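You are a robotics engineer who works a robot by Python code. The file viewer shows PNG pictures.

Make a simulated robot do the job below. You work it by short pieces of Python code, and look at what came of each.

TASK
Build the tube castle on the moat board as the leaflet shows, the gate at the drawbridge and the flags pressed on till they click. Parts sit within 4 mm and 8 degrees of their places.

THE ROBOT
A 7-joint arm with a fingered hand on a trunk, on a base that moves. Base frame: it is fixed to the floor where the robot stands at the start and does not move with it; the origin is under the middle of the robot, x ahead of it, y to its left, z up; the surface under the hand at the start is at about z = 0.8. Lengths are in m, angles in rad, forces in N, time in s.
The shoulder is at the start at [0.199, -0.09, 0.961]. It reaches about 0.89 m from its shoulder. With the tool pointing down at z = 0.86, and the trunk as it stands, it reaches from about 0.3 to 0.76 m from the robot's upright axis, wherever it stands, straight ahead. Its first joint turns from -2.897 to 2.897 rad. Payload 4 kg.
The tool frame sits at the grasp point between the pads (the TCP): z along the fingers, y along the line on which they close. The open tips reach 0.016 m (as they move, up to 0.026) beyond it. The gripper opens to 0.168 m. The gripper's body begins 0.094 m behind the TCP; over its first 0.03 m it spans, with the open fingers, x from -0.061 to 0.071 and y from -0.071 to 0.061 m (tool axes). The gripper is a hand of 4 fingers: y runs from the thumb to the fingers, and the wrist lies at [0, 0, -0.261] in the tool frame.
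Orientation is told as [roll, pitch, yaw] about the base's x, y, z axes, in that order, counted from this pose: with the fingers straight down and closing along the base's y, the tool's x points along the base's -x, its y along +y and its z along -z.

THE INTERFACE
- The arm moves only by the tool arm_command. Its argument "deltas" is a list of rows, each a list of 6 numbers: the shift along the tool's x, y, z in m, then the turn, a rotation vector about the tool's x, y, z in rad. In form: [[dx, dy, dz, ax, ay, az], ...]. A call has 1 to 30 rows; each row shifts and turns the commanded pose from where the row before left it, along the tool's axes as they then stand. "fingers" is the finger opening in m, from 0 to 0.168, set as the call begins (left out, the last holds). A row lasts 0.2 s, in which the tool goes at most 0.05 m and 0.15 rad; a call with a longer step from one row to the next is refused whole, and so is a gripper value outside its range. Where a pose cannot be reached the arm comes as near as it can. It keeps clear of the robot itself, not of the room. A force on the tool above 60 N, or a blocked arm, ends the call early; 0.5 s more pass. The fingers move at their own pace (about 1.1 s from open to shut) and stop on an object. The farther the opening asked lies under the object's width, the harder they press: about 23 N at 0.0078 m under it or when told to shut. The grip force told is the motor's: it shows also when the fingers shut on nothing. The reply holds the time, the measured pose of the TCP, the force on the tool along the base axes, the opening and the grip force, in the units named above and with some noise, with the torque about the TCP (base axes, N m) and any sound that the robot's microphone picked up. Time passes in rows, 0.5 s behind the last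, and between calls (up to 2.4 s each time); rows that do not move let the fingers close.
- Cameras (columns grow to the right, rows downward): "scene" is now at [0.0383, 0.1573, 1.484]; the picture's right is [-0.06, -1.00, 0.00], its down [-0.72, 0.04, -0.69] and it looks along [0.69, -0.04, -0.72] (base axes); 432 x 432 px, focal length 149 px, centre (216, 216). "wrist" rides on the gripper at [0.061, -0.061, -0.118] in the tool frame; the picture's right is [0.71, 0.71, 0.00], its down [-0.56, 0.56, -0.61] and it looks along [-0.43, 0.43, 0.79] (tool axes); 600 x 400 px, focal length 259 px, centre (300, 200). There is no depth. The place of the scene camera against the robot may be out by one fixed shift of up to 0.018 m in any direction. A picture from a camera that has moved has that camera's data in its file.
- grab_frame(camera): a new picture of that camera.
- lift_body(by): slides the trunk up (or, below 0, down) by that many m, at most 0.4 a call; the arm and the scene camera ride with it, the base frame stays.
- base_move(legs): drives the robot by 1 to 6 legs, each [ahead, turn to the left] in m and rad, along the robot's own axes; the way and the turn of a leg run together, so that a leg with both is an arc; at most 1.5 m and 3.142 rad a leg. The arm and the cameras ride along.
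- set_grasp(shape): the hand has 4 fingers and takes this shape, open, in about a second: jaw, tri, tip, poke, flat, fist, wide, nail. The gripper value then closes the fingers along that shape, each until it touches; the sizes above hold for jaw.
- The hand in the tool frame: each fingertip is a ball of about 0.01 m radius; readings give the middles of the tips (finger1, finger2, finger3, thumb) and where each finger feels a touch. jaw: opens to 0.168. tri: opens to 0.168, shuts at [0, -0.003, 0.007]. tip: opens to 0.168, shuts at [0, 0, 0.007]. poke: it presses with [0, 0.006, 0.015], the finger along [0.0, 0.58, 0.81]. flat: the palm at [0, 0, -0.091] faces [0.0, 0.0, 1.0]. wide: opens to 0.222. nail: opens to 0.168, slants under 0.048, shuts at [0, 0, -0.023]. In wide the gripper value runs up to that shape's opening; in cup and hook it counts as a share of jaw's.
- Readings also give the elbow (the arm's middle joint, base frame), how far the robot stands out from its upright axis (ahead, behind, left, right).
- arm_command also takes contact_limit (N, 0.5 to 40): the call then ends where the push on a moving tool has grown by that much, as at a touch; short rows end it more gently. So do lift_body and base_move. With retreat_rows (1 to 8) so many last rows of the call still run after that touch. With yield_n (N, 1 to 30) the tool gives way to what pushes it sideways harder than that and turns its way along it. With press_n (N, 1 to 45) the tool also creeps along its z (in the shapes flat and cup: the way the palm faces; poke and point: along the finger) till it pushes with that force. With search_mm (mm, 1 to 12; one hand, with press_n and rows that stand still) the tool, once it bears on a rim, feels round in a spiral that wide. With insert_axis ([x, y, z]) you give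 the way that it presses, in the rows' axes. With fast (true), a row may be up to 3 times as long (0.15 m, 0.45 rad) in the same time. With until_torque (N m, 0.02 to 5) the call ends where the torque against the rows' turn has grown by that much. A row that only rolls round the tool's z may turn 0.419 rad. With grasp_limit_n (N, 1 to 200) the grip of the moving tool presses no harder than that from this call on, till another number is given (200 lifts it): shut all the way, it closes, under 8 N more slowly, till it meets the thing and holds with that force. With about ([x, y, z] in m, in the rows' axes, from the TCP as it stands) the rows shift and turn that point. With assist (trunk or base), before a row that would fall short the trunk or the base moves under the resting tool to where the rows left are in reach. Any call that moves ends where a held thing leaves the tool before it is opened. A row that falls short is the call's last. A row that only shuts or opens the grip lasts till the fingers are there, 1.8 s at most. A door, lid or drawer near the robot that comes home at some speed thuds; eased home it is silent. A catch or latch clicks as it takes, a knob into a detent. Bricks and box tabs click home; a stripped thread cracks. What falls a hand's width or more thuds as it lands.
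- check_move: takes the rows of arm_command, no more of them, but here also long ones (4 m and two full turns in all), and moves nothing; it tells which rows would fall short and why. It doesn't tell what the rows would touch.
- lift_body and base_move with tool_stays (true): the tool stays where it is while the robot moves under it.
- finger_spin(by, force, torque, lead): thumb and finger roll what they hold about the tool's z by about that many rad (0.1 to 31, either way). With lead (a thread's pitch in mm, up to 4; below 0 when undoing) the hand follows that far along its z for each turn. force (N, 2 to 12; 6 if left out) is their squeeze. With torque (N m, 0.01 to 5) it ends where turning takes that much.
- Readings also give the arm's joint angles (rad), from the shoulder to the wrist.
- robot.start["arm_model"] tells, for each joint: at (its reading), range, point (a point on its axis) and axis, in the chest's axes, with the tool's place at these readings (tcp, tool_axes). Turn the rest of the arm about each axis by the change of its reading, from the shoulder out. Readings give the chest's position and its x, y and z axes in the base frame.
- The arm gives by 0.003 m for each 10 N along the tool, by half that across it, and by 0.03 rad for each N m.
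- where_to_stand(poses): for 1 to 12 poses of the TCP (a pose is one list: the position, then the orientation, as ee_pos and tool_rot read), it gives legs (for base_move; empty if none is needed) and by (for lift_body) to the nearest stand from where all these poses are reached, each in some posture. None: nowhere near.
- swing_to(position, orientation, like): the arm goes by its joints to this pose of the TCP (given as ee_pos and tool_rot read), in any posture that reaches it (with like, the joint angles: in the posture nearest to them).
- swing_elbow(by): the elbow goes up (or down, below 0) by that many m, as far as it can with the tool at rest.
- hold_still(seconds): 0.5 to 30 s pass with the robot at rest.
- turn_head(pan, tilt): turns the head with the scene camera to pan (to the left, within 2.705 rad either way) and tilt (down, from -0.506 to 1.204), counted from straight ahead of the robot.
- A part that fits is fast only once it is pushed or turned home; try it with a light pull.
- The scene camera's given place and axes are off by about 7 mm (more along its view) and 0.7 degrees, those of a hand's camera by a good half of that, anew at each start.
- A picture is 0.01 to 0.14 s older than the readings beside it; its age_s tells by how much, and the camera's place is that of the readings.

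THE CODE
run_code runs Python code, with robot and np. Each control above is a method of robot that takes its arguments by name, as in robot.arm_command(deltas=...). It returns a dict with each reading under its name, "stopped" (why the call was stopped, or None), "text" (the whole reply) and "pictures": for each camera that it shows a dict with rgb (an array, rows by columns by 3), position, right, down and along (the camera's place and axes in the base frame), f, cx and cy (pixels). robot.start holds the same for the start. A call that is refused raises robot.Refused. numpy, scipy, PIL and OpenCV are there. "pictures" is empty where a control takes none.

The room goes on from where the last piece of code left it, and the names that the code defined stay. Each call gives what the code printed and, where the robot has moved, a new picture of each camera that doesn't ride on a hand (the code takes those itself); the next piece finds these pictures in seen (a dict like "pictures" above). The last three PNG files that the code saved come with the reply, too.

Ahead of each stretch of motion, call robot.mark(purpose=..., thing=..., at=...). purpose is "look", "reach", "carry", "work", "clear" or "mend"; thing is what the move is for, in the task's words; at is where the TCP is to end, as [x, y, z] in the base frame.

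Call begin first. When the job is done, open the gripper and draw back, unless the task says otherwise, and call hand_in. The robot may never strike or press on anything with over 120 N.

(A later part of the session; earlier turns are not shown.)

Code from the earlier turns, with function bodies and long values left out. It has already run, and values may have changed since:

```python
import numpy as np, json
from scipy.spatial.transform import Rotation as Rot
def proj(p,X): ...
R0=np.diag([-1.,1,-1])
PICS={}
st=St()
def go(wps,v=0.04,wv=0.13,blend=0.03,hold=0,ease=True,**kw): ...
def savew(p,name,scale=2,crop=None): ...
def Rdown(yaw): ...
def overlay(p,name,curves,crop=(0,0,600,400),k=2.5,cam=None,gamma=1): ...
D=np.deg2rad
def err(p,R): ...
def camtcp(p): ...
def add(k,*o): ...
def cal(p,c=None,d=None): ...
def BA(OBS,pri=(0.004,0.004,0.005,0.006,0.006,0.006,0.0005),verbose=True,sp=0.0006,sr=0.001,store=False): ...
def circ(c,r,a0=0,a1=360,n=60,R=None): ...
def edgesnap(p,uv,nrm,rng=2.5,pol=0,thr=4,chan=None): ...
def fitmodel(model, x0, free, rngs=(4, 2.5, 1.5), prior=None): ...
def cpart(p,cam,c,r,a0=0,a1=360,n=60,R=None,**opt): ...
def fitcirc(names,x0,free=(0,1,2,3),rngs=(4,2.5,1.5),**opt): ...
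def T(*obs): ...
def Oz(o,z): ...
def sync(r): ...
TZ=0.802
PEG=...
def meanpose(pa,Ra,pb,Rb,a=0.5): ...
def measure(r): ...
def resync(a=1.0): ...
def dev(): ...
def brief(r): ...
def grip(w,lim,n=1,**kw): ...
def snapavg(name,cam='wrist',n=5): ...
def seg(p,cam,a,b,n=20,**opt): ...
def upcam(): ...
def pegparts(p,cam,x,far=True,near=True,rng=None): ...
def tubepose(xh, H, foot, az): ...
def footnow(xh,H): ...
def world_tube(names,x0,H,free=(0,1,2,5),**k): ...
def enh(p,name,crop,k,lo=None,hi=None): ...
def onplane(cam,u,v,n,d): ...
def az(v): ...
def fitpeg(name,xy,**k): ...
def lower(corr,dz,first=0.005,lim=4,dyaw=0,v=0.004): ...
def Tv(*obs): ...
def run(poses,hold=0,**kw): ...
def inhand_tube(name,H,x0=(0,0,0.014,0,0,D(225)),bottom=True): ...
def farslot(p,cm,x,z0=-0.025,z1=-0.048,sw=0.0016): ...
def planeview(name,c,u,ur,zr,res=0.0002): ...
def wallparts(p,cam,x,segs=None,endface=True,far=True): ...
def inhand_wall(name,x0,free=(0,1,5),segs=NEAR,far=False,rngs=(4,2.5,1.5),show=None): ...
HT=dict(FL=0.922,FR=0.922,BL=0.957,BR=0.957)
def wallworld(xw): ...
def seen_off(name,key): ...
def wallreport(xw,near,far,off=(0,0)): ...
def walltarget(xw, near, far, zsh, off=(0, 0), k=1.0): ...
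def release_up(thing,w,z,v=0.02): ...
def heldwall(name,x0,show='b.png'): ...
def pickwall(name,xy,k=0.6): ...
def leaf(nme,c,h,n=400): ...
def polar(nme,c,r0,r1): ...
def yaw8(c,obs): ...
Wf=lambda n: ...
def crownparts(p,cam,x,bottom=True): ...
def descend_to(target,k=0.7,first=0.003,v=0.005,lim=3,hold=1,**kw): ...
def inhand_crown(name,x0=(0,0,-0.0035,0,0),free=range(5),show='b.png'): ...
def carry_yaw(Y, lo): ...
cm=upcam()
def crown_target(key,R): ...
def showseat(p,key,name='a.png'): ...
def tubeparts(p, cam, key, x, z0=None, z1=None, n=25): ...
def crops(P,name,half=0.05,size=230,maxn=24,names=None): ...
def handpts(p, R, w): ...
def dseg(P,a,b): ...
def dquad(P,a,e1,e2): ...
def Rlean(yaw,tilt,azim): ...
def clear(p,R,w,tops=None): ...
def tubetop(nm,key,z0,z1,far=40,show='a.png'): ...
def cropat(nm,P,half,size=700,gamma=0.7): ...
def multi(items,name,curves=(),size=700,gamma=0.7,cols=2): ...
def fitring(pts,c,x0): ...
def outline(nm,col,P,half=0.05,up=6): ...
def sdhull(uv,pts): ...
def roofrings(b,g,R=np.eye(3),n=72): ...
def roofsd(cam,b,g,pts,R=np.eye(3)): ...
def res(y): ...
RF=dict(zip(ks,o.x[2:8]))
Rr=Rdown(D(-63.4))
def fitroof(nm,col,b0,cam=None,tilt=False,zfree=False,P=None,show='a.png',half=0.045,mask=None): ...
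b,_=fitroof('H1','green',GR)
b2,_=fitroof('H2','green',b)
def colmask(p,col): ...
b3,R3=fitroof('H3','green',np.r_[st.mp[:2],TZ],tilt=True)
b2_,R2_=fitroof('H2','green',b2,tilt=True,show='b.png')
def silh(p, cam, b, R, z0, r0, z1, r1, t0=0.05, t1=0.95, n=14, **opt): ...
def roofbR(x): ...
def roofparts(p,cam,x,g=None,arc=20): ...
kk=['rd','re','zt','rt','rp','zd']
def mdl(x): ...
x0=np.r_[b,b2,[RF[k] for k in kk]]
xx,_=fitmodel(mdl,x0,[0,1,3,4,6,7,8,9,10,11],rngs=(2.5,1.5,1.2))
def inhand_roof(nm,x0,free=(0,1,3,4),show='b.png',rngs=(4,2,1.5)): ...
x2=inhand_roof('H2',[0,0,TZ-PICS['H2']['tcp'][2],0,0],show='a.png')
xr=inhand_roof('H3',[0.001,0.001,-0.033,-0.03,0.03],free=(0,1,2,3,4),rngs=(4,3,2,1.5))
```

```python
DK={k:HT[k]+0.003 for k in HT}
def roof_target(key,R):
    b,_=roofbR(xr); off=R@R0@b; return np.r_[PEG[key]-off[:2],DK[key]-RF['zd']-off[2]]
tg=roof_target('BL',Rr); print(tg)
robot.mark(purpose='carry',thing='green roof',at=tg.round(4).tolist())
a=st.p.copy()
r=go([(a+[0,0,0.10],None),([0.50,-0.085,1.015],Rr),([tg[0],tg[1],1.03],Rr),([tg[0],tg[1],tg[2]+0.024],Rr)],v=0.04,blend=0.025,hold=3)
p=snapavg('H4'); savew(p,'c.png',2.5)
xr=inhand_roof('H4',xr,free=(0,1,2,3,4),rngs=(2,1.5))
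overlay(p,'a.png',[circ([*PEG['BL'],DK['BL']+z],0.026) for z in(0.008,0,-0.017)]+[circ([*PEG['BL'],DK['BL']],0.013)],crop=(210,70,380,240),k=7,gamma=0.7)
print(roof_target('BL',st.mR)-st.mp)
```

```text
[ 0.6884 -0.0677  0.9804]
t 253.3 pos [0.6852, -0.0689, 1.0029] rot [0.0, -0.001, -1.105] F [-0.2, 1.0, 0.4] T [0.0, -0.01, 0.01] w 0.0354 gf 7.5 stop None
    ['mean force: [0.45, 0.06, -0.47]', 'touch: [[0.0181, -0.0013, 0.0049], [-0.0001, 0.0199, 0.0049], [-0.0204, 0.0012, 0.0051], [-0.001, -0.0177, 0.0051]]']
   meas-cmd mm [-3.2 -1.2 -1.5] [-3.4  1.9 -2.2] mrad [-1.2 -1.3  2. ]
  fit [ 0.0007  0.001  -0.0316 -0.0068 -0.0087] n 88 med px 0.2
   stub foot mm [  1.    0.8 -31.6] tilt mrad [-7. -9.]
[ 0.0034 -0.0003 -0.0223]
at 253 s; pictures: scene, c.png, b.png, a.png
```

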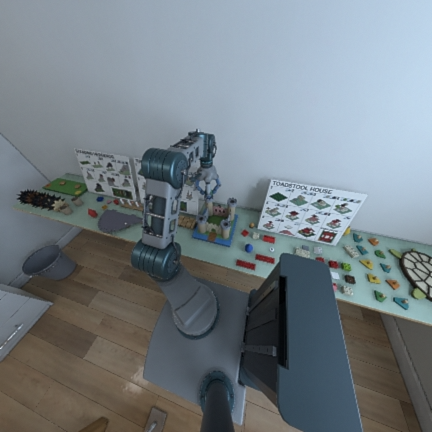

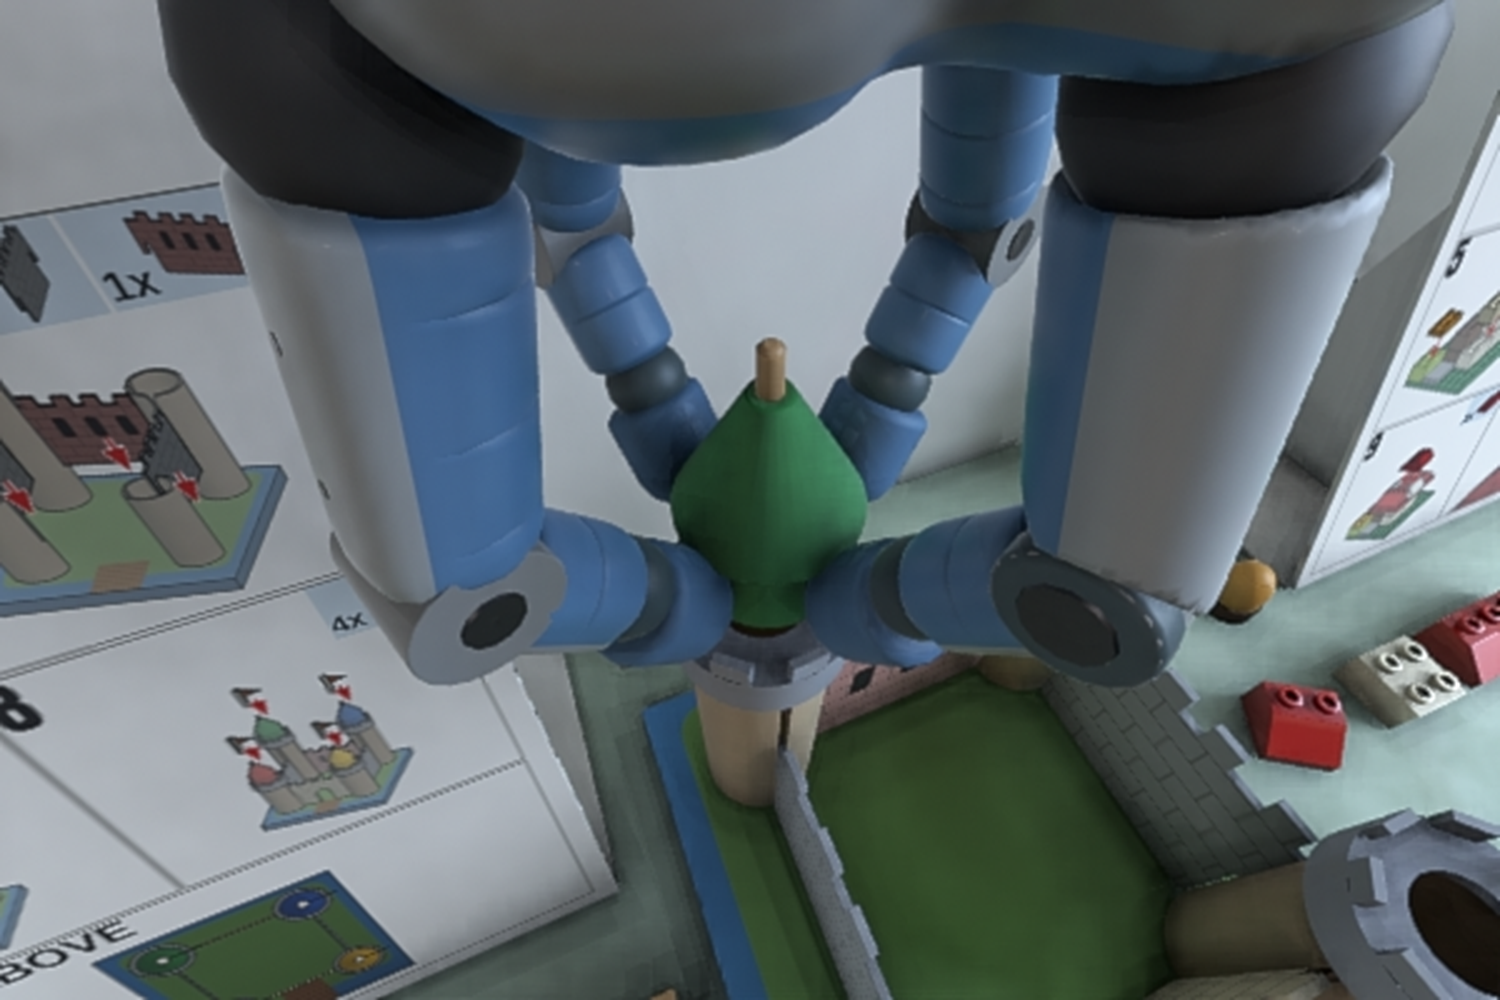

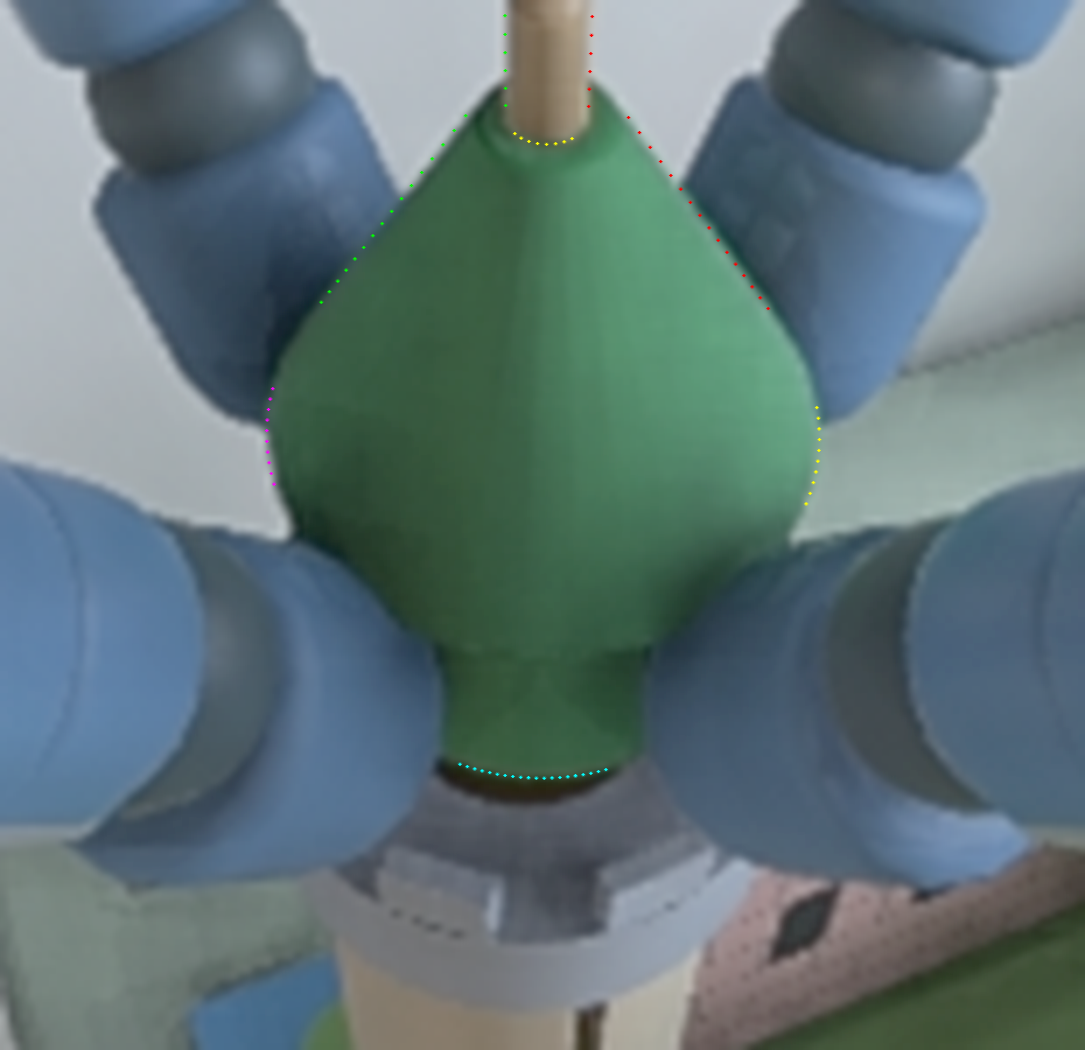

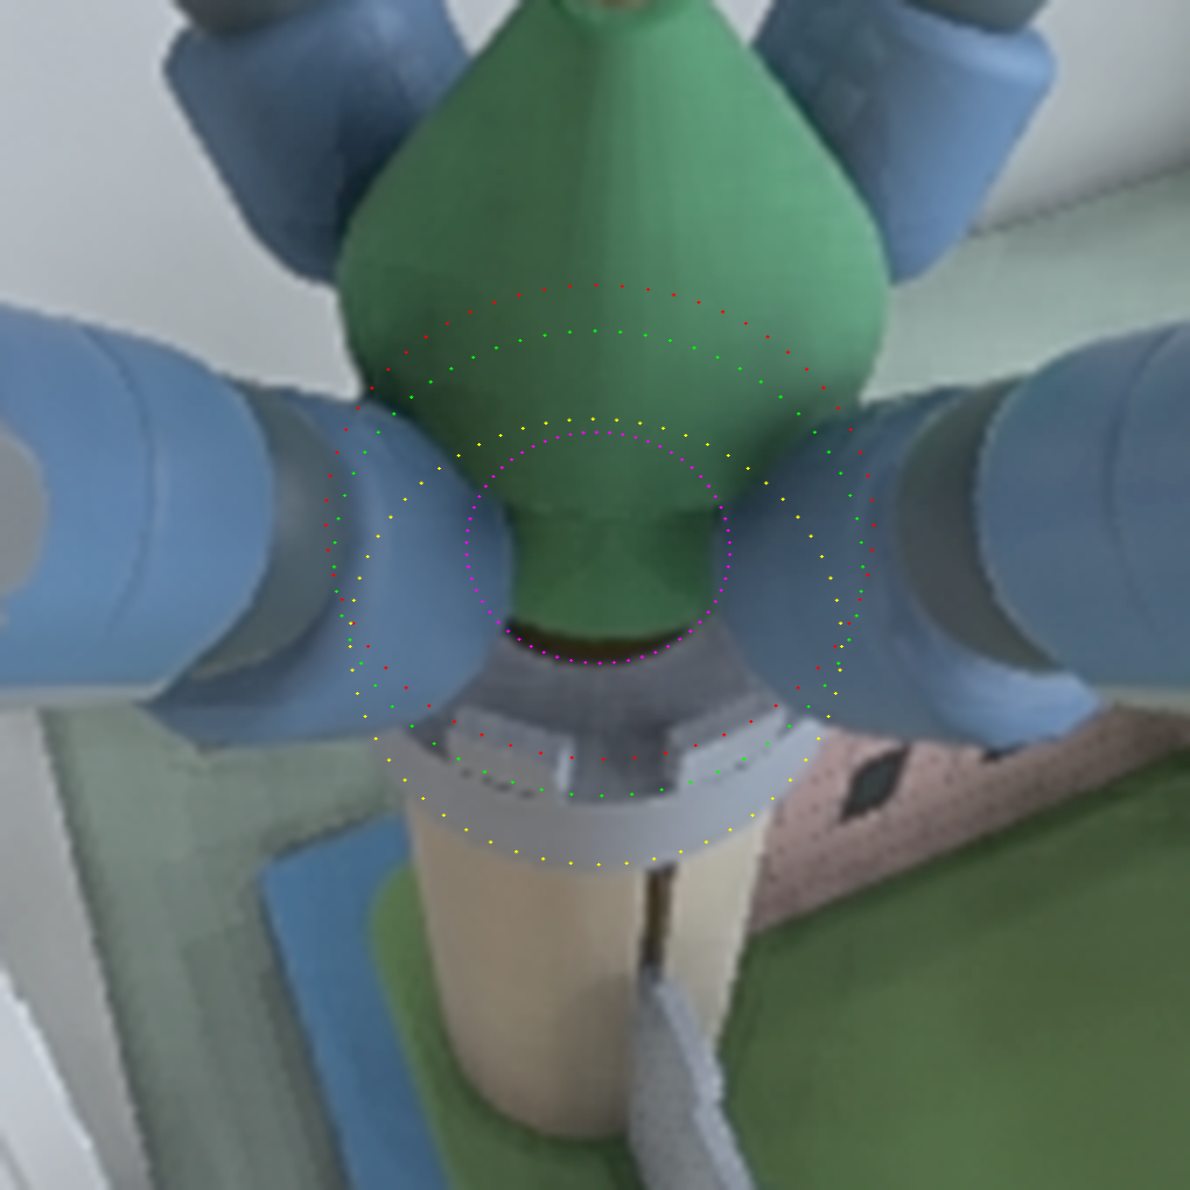

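```python
def crowntop(nm,key,hole=True,arc=50,show='a.png',rngs=(3,2,1.2)):
    p=PICS[nm]; c_=cal(p); v=c_['position']-np.r_[PEG[key],0]; an=np.rad2deg(np.arctan2(v[1],v[0]))
    def model(x):
        o=[cpart(p,c_,[x[0],x[1],DK[key]-0.017],0.026,an-arc,an+arc,40,thr=5)]
        if hole: o.append(cpart(p,c_,[x[0],x[1],DK[key]],0.013,an-35,an+35,20,thr=5))
        o+=tubeparts(p,c_,key,[x[0],x[1],x[0],x[1]],HT[key]-0.075,HT[key]-0.05,10)[:2]
        return o
    x,_=fitmodel(model,PEG[key],(0,1),rngs=rngs)
    if show: overlay(p,show,[q[2] for q in model(x)],crop=(210,70,380,240),k=7,gamma=0.7)
    print('  seen-known',np.round((x-PEG[key])*1000,1)); return x-PEG[key]
s=crowntop('H4','BL',show='b.png'); d=roof_target('BL',st.mR)-st.mp+np.r_[s,0]; print(d, st.mp-st.p)
r=go([(st.p+[d[0]*0.8,d[1]*0.8,-0.002],None),(st.p+[d[0]*0.8,d[1]*0.8,-0.008],None)],v=0.004,blend=0,ease=False,contact_limit=3)
p=snapavg('H5'); s=crowntop('H5','BL',hole=False,arc=35); d=roof_target('BL',st.mR)-st.mp+np.r_[s,0]; print(d, st.mp-st.p)
```

```text
fit [ 0.689  -0.0678] n 78 med px 0.36
  seen-known [-0.7  0.4]
[ 0.0027  0.0001 -0.0223] [-0.0033  0.0004 -0.0019]
t 254.4 pos [0.6881, -0.0684, 0.9957] rot [0.0, -0.001, -1.105] F [-0.7, -0.3, 0.5] T [0.02, 0.0, -0.02] w 0.0354 gf 7.3 stop None
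    ['touch: [[0.0171, -0.0001, 0.0049], [-0.0003, 0.0202, 0.0041], [-0.0207, 0.001, 0.0049], [-0.0014, -0.0179, 0.0048]]']
   meas-cmd mm [-2.5 -0.8 -0.7] [-2.   1.1 -1.2] mrad [-1.3 -0.9  2.1]
  fit [ 0.6897 -0.0681] n 57 med px 0.2
  seen-known [-0.   0.1]
[ 0.0001 -0.0001 -0.0153] [-0.0023  0.0002 -0.0009]
at 254 s; pictures: scene, b.png, a.png
```

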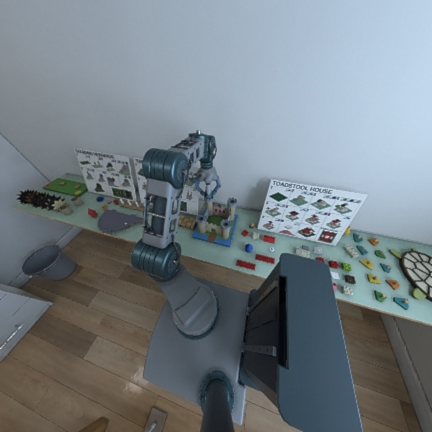

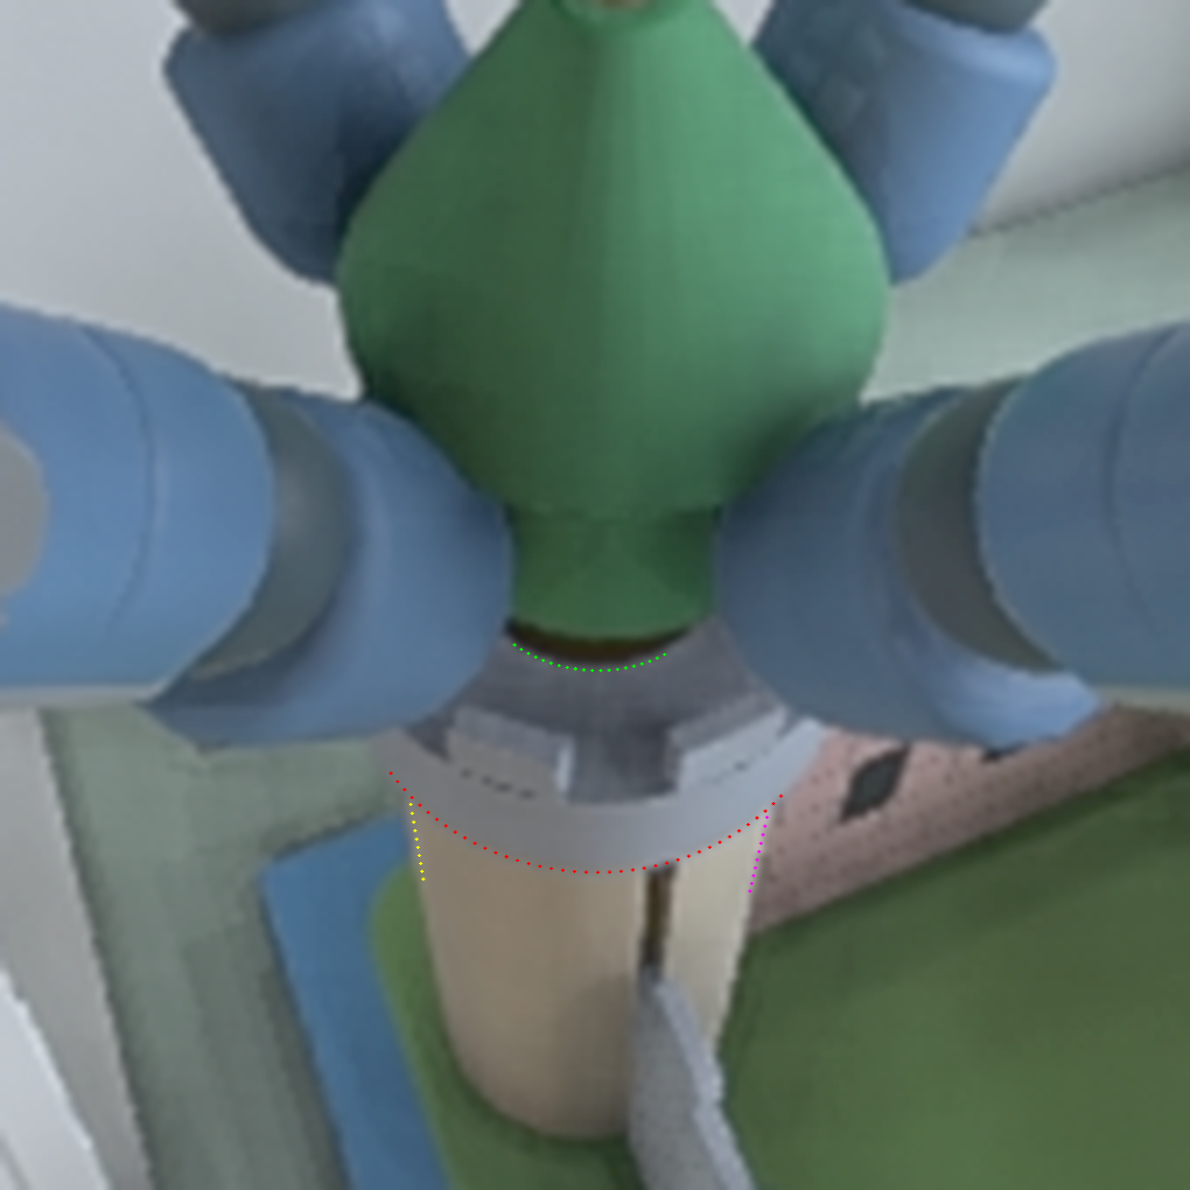

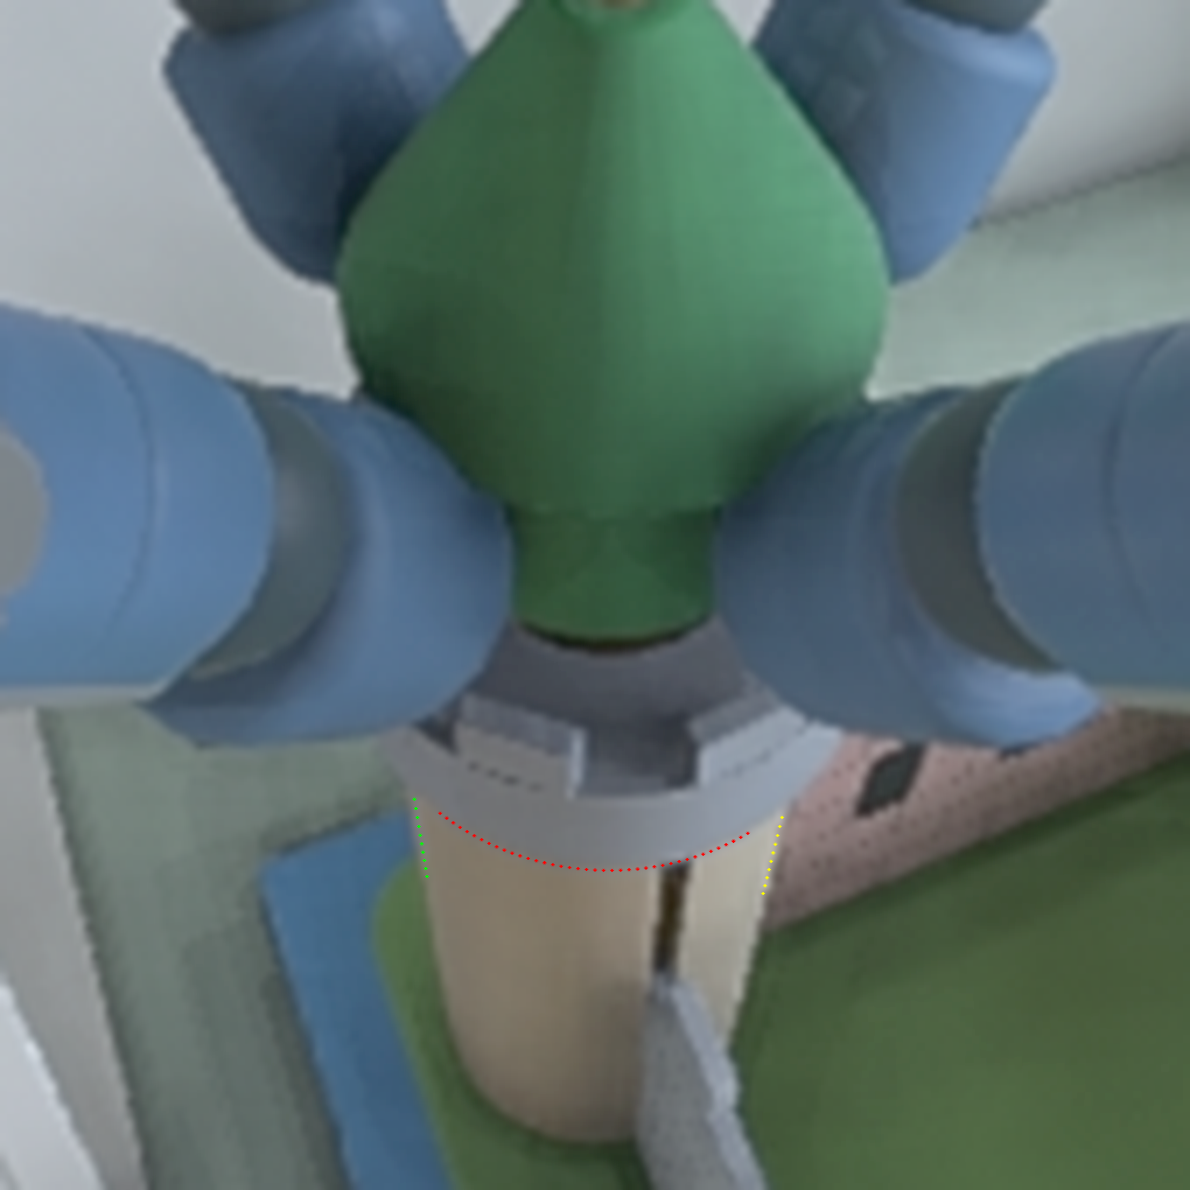

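```python
r=go([(st.p+[0.0002,-0.0001,-0.018],None)],v=0.004,blend=0,ease=False,contact_limit=4)
p=snapavg('H6'); xr2=inhand_roof('H6',xr,free=(0,1,2,3,4),rngs=(2,1.5)); print(st.mp-roof_target('BL',st.mR))
```

```text
t 255.9 pos [0.687, -0.0682, 0.9851] rot [-0.002, -0.001, -1.105] F [0.2, -0.1, 2.2] T [0.02, 0.03, -0.01] w 0.0339 gf 7.9 stop stopped in row 5: the force on the tool changed by as much as was asked; the commanded pose now lies on the row's line, as far along as the tool got
    ['touch: [[0.0176, -0.0005, 0.0044], [0.0, 0.0202, 0.0051], [-0.0193, 0.001, 0.004], [-0.0001, -0.0202, 0.0092]]', "stopped in row 5: the force on the tool changed by as much as was asked; the commanded pose now lies on the row's line, as far along as the tool got"]
   meas-cmd mm [-3.7 -0.5  0.3] [-2.8 -0.3 -0.3] mrad [-1.4  0.2  2.7]
  fit [ 0.0007  0.0009 -0.0316  0.012  -0.014 ] n 79 med px 0.17
   stub foot mm [  1.1   1.2 -31.6] tilt mrad [ 12. -14.]
[-0.0011 -0.0005  0.0046]
at 256 s; pictures: scene, b.png
```

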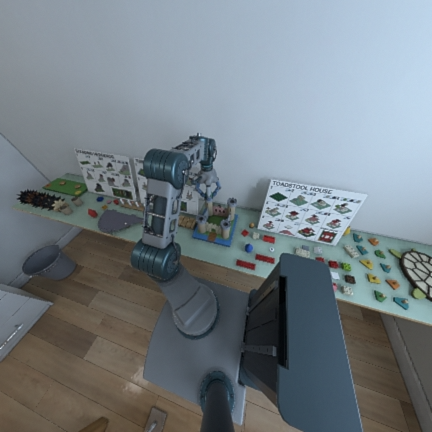

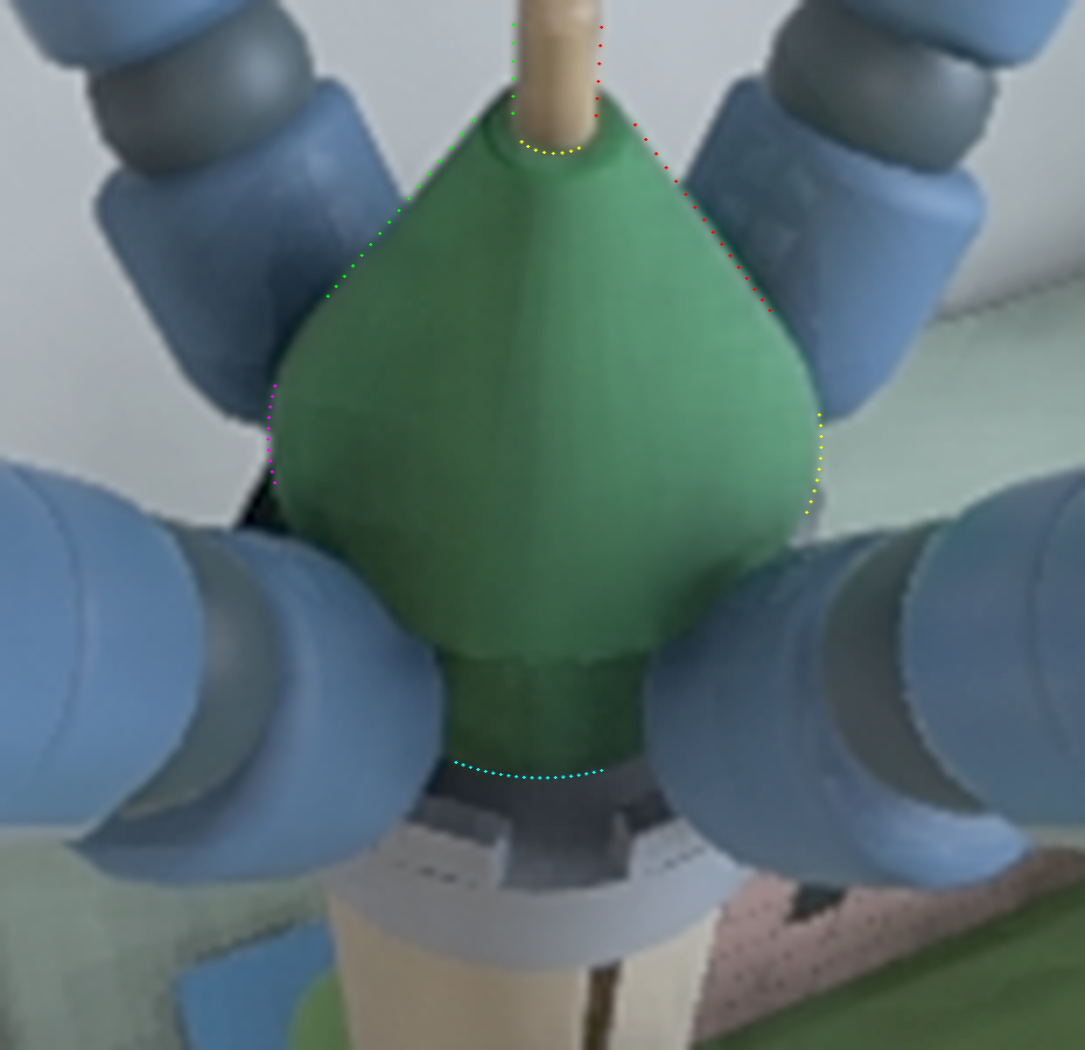

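```python
robot.mark(purpose='clear',thing='green roof',at=[0.688,-0.068,1.05])
r=run([(st.p+[0,0,0.002],st.R)],hold=2,fingers=0.058)
p=snapavg('H7')
def roof_on(nm,key,show='b.png'):
    p=PICS[nm]; c_=cal(p); z0=DK[key]-RF['zd']
    x,_=fitmodel(lambda x:roofparts(p,c_,x,arc=20),[*PEG[key],z0,0,0],(0,1,2,3,4),rngs=(5,3,2,1.5)); b,R=roofbR(x)
    print('   foot - place mm',((b-np.r_[PEG[key],z0])*1000).round(1),'tilt',(x[3:]*1000).round(0))
    if show: overlay(p,show,[q[2] for q in roofparts(p,c_,x)]+[circ([*PEG[key],DK[key]-0.017],0.026)],crop=(210,90,380,260),k=7,gamma=0.7)
    return x
xg=roof_on('H7','BL')
```

```text
t 257.0 pos [0.6876, -0.067, 0.9854] rot [0.0, -0.001, -1.105] F [0.6, -0.1, -0.8] T [-0.03, -0.01, -0.01] w 0.0598 gf 0.0 stop None
    ['mean force: [-0.16, 0.14, 0.08]']
   meas-cmd mm [-3.1  0.7 -1.4] [-3.4  0.4 -2. ] mrad [-2.4 -1.   2.3]
  fit [ 0.6887 -0.0673  0.949  -0.001   0.0083] n 75 med px 0.11
   foot - place mm [-1.3  0.8  0.4] tilt [-1.  8.]
at 257 s; pictures: scene, b.png
```

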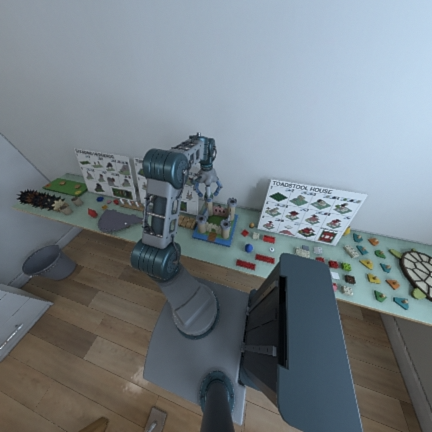

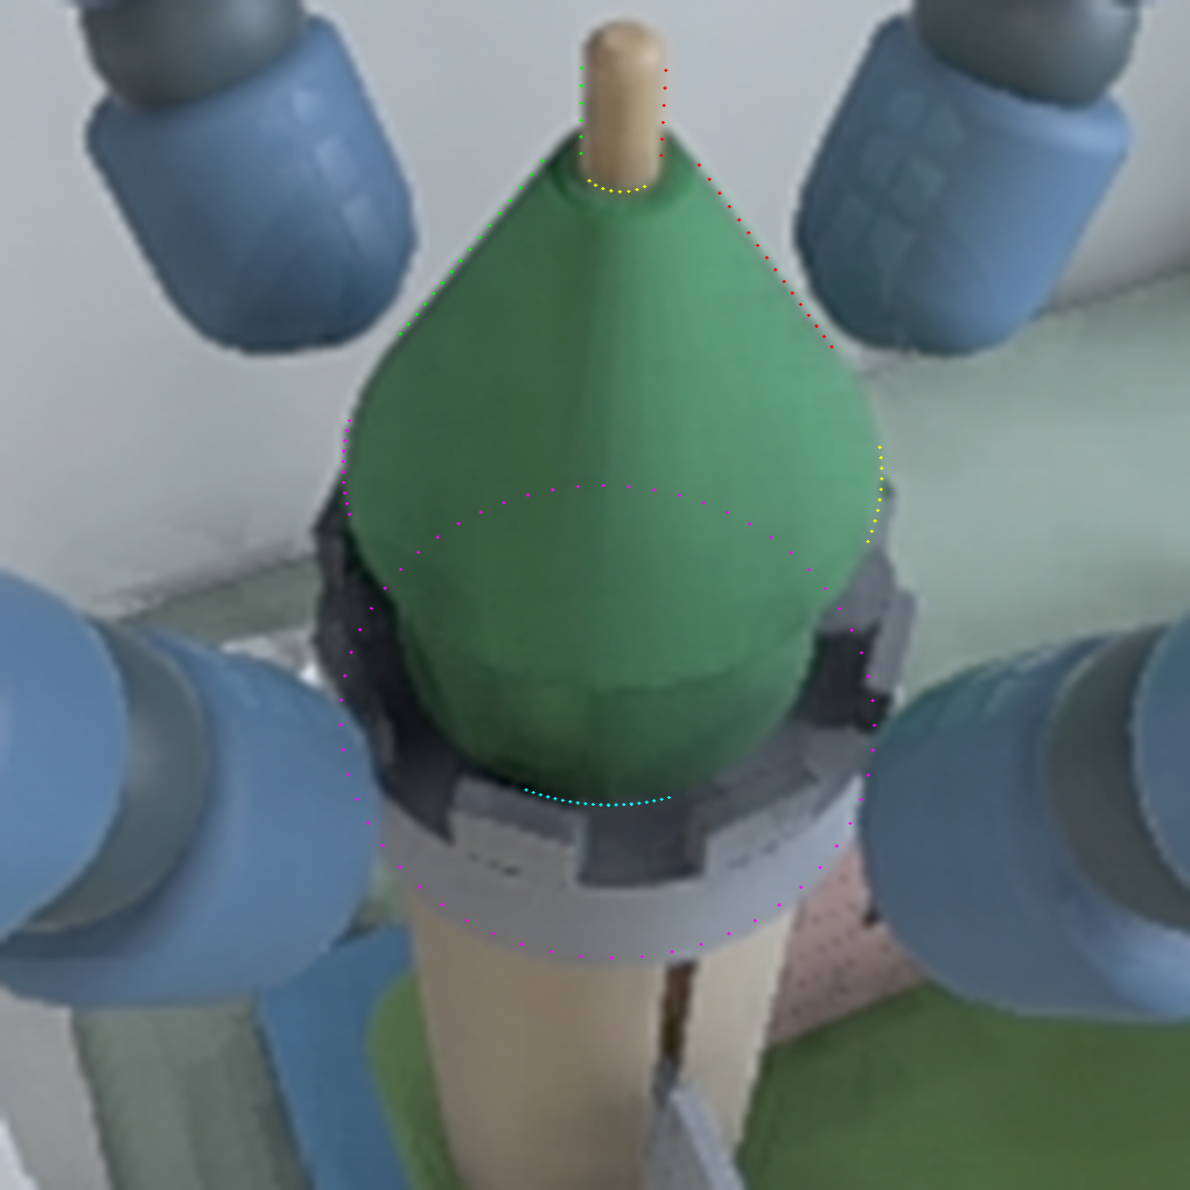

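```python
pb=Tv(Wf('H1')(1485,224),Wf('F3')(1263,704),Wf('B')(869,820))
BLU=np.r_[pb[:2],TZ]
robot.mark(purpose='reach',thing='blue roof',at=[float(BLU[0]),float(BLU[1]),0.835])
a=st.p.copy(); Rp=Rdown(D(-63.4))
r=go([(a+[-0.001,0,0.075],None),([0.62,-0.17,1.05],Rp),([BLU[0]+0.008,BLU[1]+0.02,0.99],Rp),([BLU[0],BLU[1],0.92],Rp),([BLU[0],BLU[1],0.885],Rp)],v=0.04,blend=0.025,hold=2)
p=snapavg('I1'); savew(p,'c.png',2.5)
def roof_at(nm,b0,show='a.png',rngs=(6,3,1.5),arc=60):
    p=PICS[nm]; c_=cal(p)
    x,_=fitmodel(lambda x:roofparts(p,c_,x,arc=arc),[*b0,0,0],(0,1),rngs=rngs)
    u,v=proj(c_,(x[:3]+[0,0,0.04])[None])[0]
    if show: overlay(p,show,[q[2] for q in roofparts(p,c_,x,arc=arc)],crop=(int(u-70),int(v-70),int(u+70),int(v+70)),k=7,gamma=0.7)
    return x[:3]
b=roof_at('I1',BLU); print(b-st.mp)
```

```text
[ 0.5264 -0.3535  0.8784] 0.4
t 260.3 pos [0.5253, -0.355, 0.884] rot [0.0, 0.001, -1.105] F [-0.8, -0.8, 0.1] T [-0.02, 0.0, -0.03] w 0.0596 gf 0.1 stop None
    ['mean force: [0.51, -0.46, -0.84]']
   meas-cmd mm [-1.1 -1.5 -1. ] [-1.7 -1.  -1.4] mrad [ 0.1 -1.4  2.2]
  fit [ 0.526  -0.3537  0.802   0.      0.    ] n 90 med px 0.13
[ 0.001   0.0011 -0.0818]
at 260 s; pictures: scene, c.png, a.png
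```

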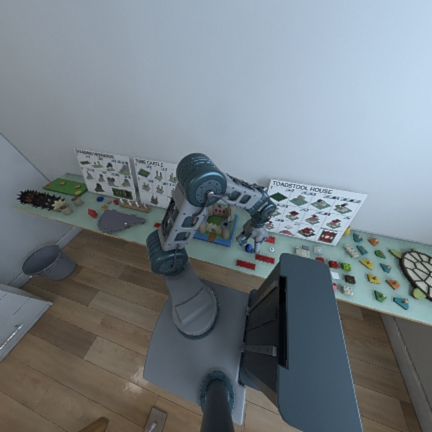

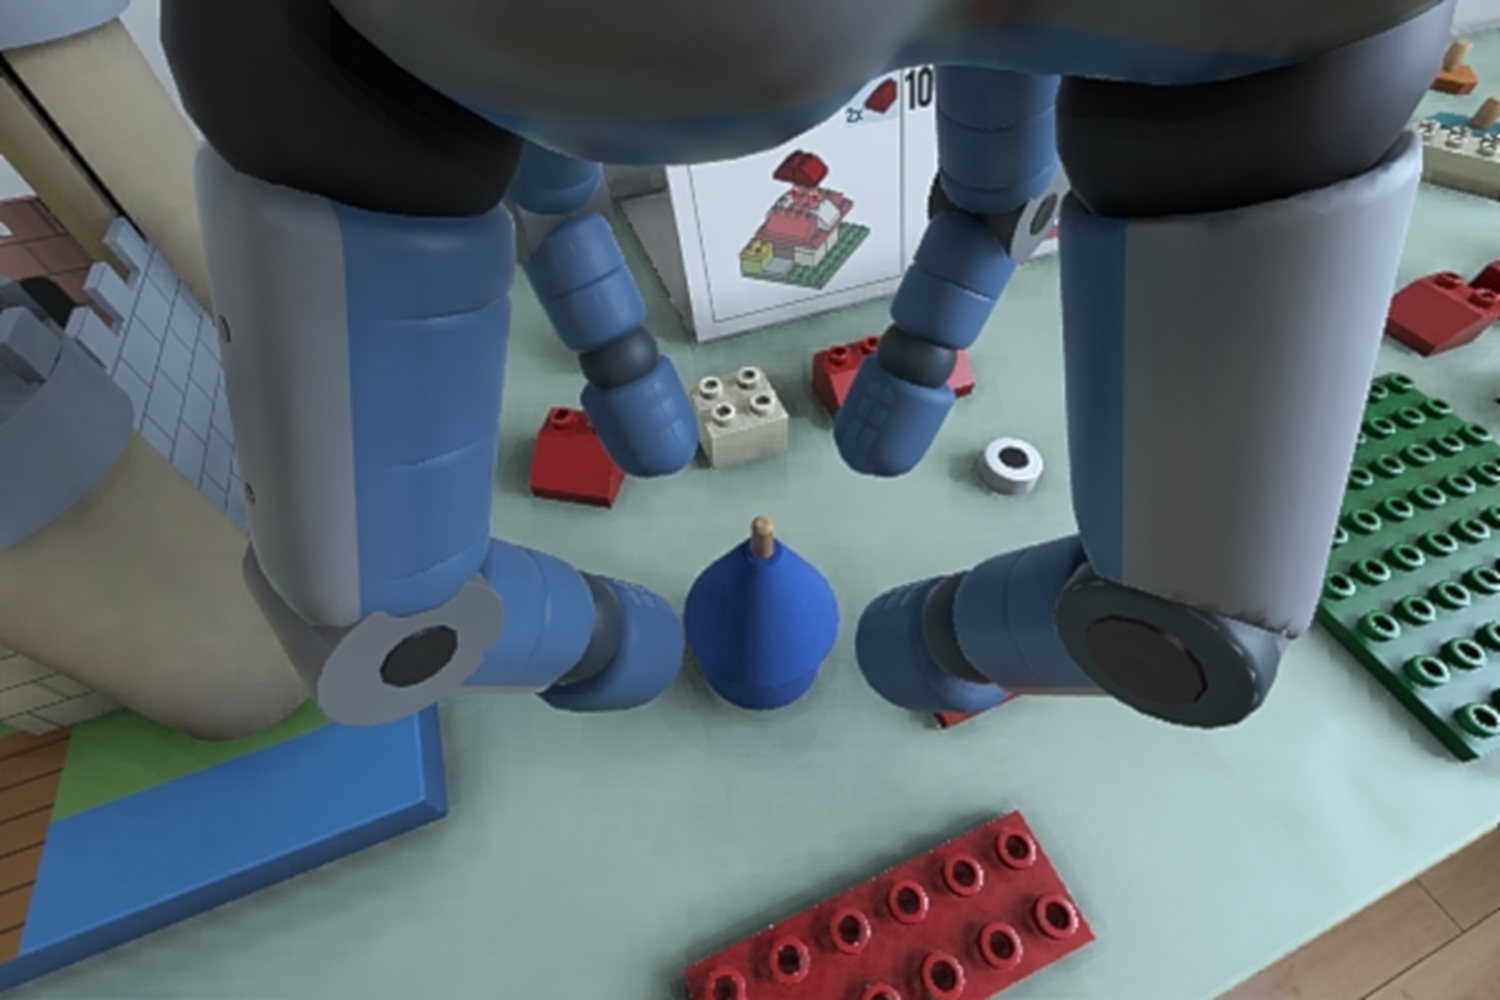

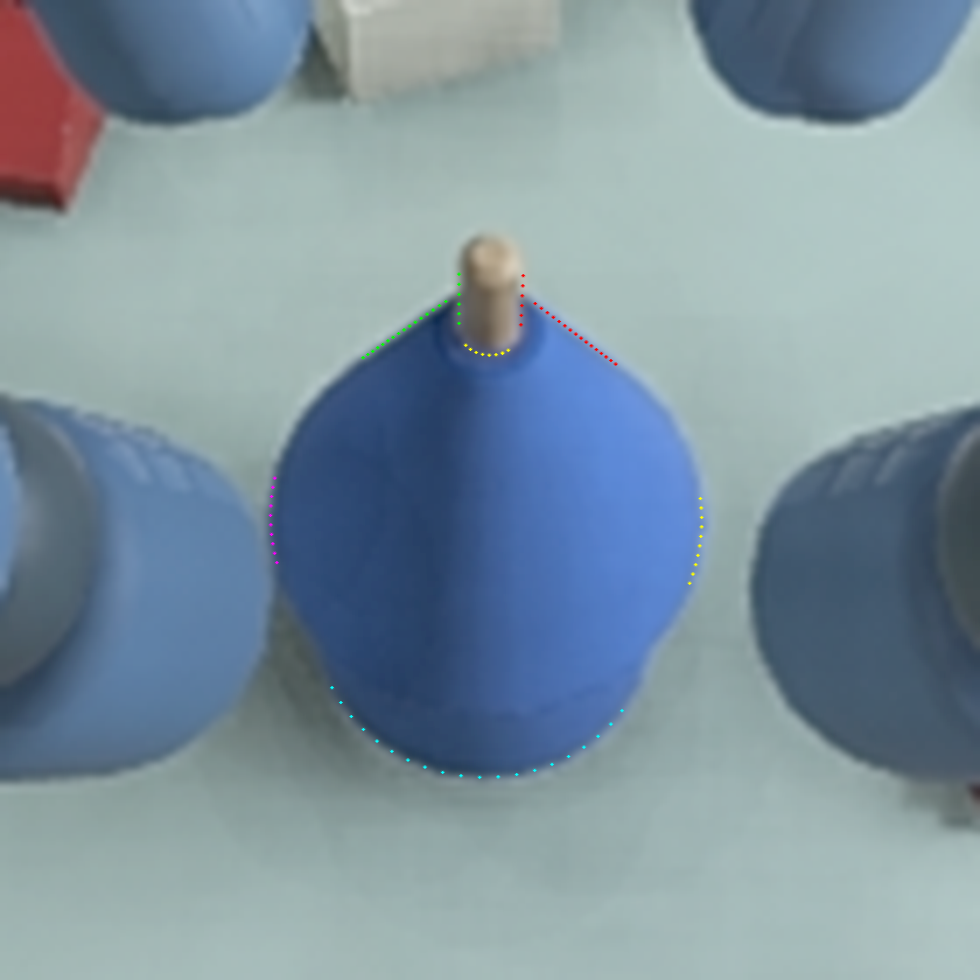

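```python
r=descend_to([b[0],b[1],0.8355],k=0.5,first=0.008,v=0.008,lim=3)
p=snapavg('I2'); b2=roof_at('I2',b,show=None,rngs=(4,2,1.5)); d=b2-st.mp; print(d)
if np.linalg.norm(d[:2])>0.0015: r=run([(st.p+[0.8*d[0],0.8*d[1],0],st.R)],hold=0)
r=grip(0.0,7.5)
p=snapavg('I3'); xr=inhand_roof('I3',[0.0007,0.001,-0.0317,0,0],free=(0,1,2,3,4),rngs=(4,3,2,1.5))
```

```text
t 262.8 pos [0.5246, -0.3545, 0.8369] rot [0.0, -0.001, -1.105] F [0.0, -0.3, 0.3] T [0.01, -0.01, 0.01] w 0.0596 gf 0.0 stop None
   meas-cmd mm [-2.1 -1.5  0.2] [-1.1 -0.1  0.3] mrad [-1.1 -1.1  1.6]
  fit [ 0.5263 -0.3536  0.802   0.      0.    ] n 86 med px 0.11
[ 0.0012  0.0003 -0.0349]
t 264.5 pos [0.5246, -0.3545, 0.837] rot [0.0, -0.001, -1.105] F [0.2, -0.1, -1.1] T [-0.01, 0.02, -0.02] w 0.0343 gf 7.7 stop None
    ['mean force: [0.18, 0.15, 0.06]', 'touch: [[0.019, -0.0002, 0.0038], [-0.0002, 0.0198, 0.0037], [-0.0198, -0.0003, 0.0028], [-0.0002, -0.0172, 0.0046]]']
   meas-cmd mm [-2.1 -1.5  0.3] [-1.2 -0.1  0.4] mrad [-1.3 -1.2  1.6]
    tips [[0.0257, 0.0002, 0.0065], [0.0008, 0.0264, 0.0065], [-0.0267, -0.0002, 0.0064], [0.0001, -0.0251, 0.0062]]
  fit [ 0.0007  0.0015 -0.0326  0.0069  0.0012] n 87 med px 0.16
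   stub foot mm [  0.6   1.7 -32.6] tilt mrad [7. 1.]
at 265 s; pictures: scene, b.png
```

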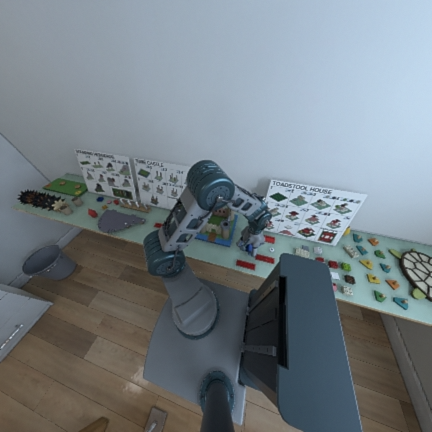

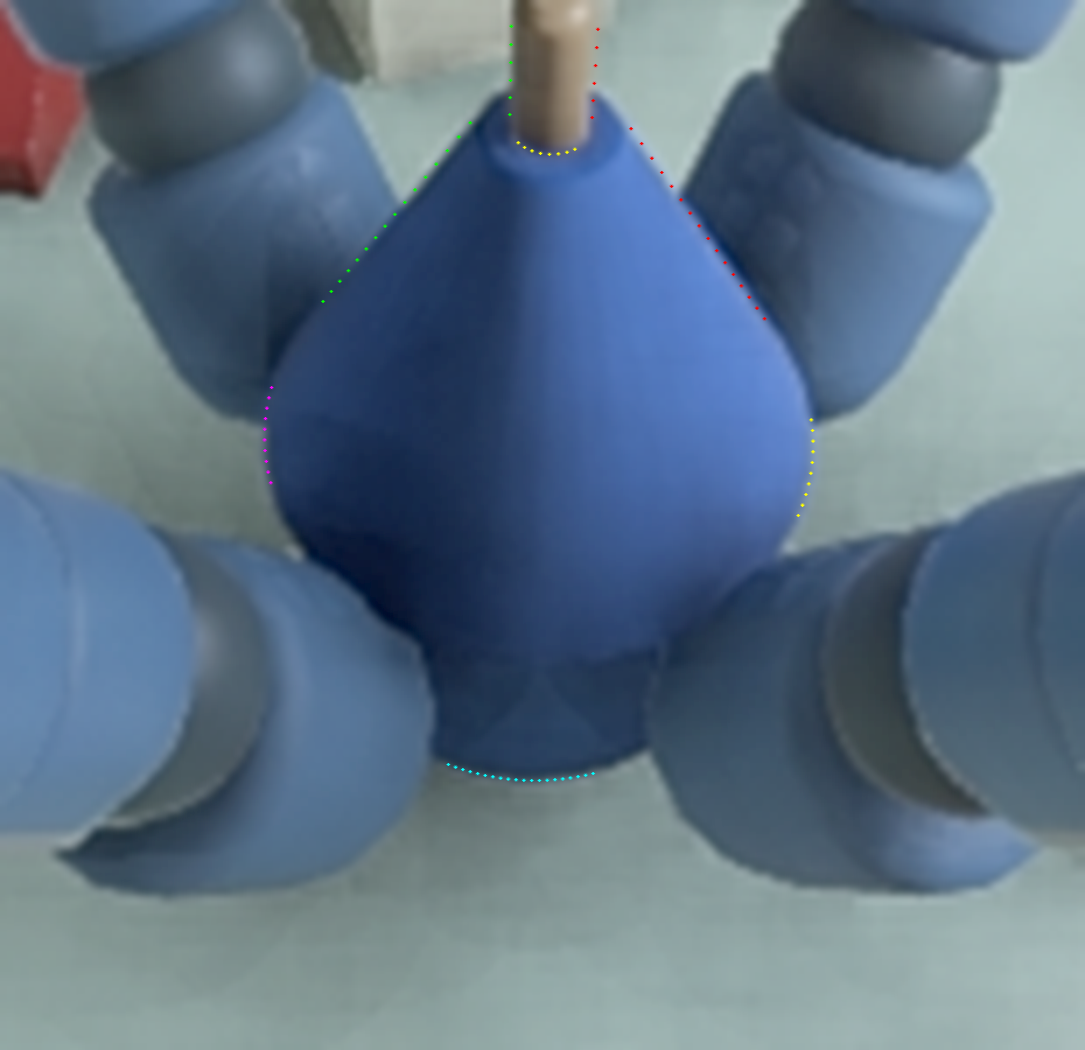

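```python
Rr2=Rdown(D(-62.3)); tg=roof_target('BR',Rr2); print(tg)
robot.mark(purpose='carry',thing='blue roof',at=tg.round(4).tolist())
a=st.p.copy()
r=go([(a+[0,0,0.07],None),([0.58,-0.31,1.01],Rr2),([tg[0],tg[1],1.032],Rr2),([tg[0]+0.001,tg[1],tg[2]+0.024],Rr2)],v=0.04,blend=0.025,hold=3)
p=snapavg('I4'); savew(p,'c.png',2.5)
xr=inhand_roof('I4',xr,free=(0,1,2,3,4),rngs=(2,1.5),show=None)
s=crowntop('I4','BR',show='b.png'); d=roof_target('BR',st.mR)-st.mp+np.r_[s,0]; print(d, st.mp-st.p)
assert np.linalg.norm(d[:2])<0.006
r=go([(st.p+[d[0]*0.85,d[1]*0.85,-0.002],None),(st.p+[d[0]*0.85,d[1]*0.85,d[2]+0.0145],None)],v=0.004,blend=0,ease=False,contact_limit=3)
p=snapavg('I5'); s=crowntop('I5','BR',hole=False,arc=35); d=roof_target('BR',st.mR)-st.mp+np.r_[s,0]; print(d, st.mp-st.p)
```

```text
[ 0.6974 -0.2029  0.9812]
t 267.5 pos [0.698, -0.2036, 1.0043] rot [0.001, -0.002, -1.087] F [-0.1, -0.7, -0.3] T [-0.01, -0.02, -0.01] w 0.036 gf 5.3 stop None
    ['mean force: [0.32, 0.27, -0.56]', 'touch: [[0.0176, 0.0007, 0.0043], [0.0003, 0.0206, 0.0047], [-0.0199, 0.0007, 0.0032], [0.0, -0.0176, 0.0057]]']
   meas-cmd mm [-0.4 -0.7 -0.9] [-0.7 -0.6  0.2] mrad [-1.9 -1.7 -0.1]
  fit [ 0.0005  0.0011 -0.0312 -0.0048 -0.0022] n 91 med px 0.15
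   stub foot mm [  0.6   1.  -31.2] tilt mrad [-5. -2.]
  fit [ 0.6984 -0.2032] n 65 med px 0.21
  seen-known [-0.8 -0.5]
[-0.0007  0.0005 -0.0251] [-0.0005 -0.0006 -0.0004]
t 268.6 pos [0.6974, -0.2047, 0.9932] rot [0.001, -0.002, -1.087] F [-0.2, -0.1, 0.5] T [-0.04, -0.03, 0.0] w 0.0357 gf 6.4 stop None
    ['touch: [[0.0182, 0.0001, 0.0041], [-0.0004, 0.0196, 0.0052], [-0.0203, 0.0008, 0.0041], [0.0005, -0.0177, 0.0046]]']
   meas-cmd mm [-0.4 -2.2 -1.4] [ 0.3 -1.7  0.3] mrad [-2.4 -2.3  0. ]
  fit [ 0.6994 -0.2035] n 44 med px 0.18
  seen-known [ 0.2 -0.8]
[ 0.0004  0.0011 -0.0143] [-0.0001 -0.0019 -0.0006]
at 269 s; pictures: scene, c.png, b.png, a.png
```

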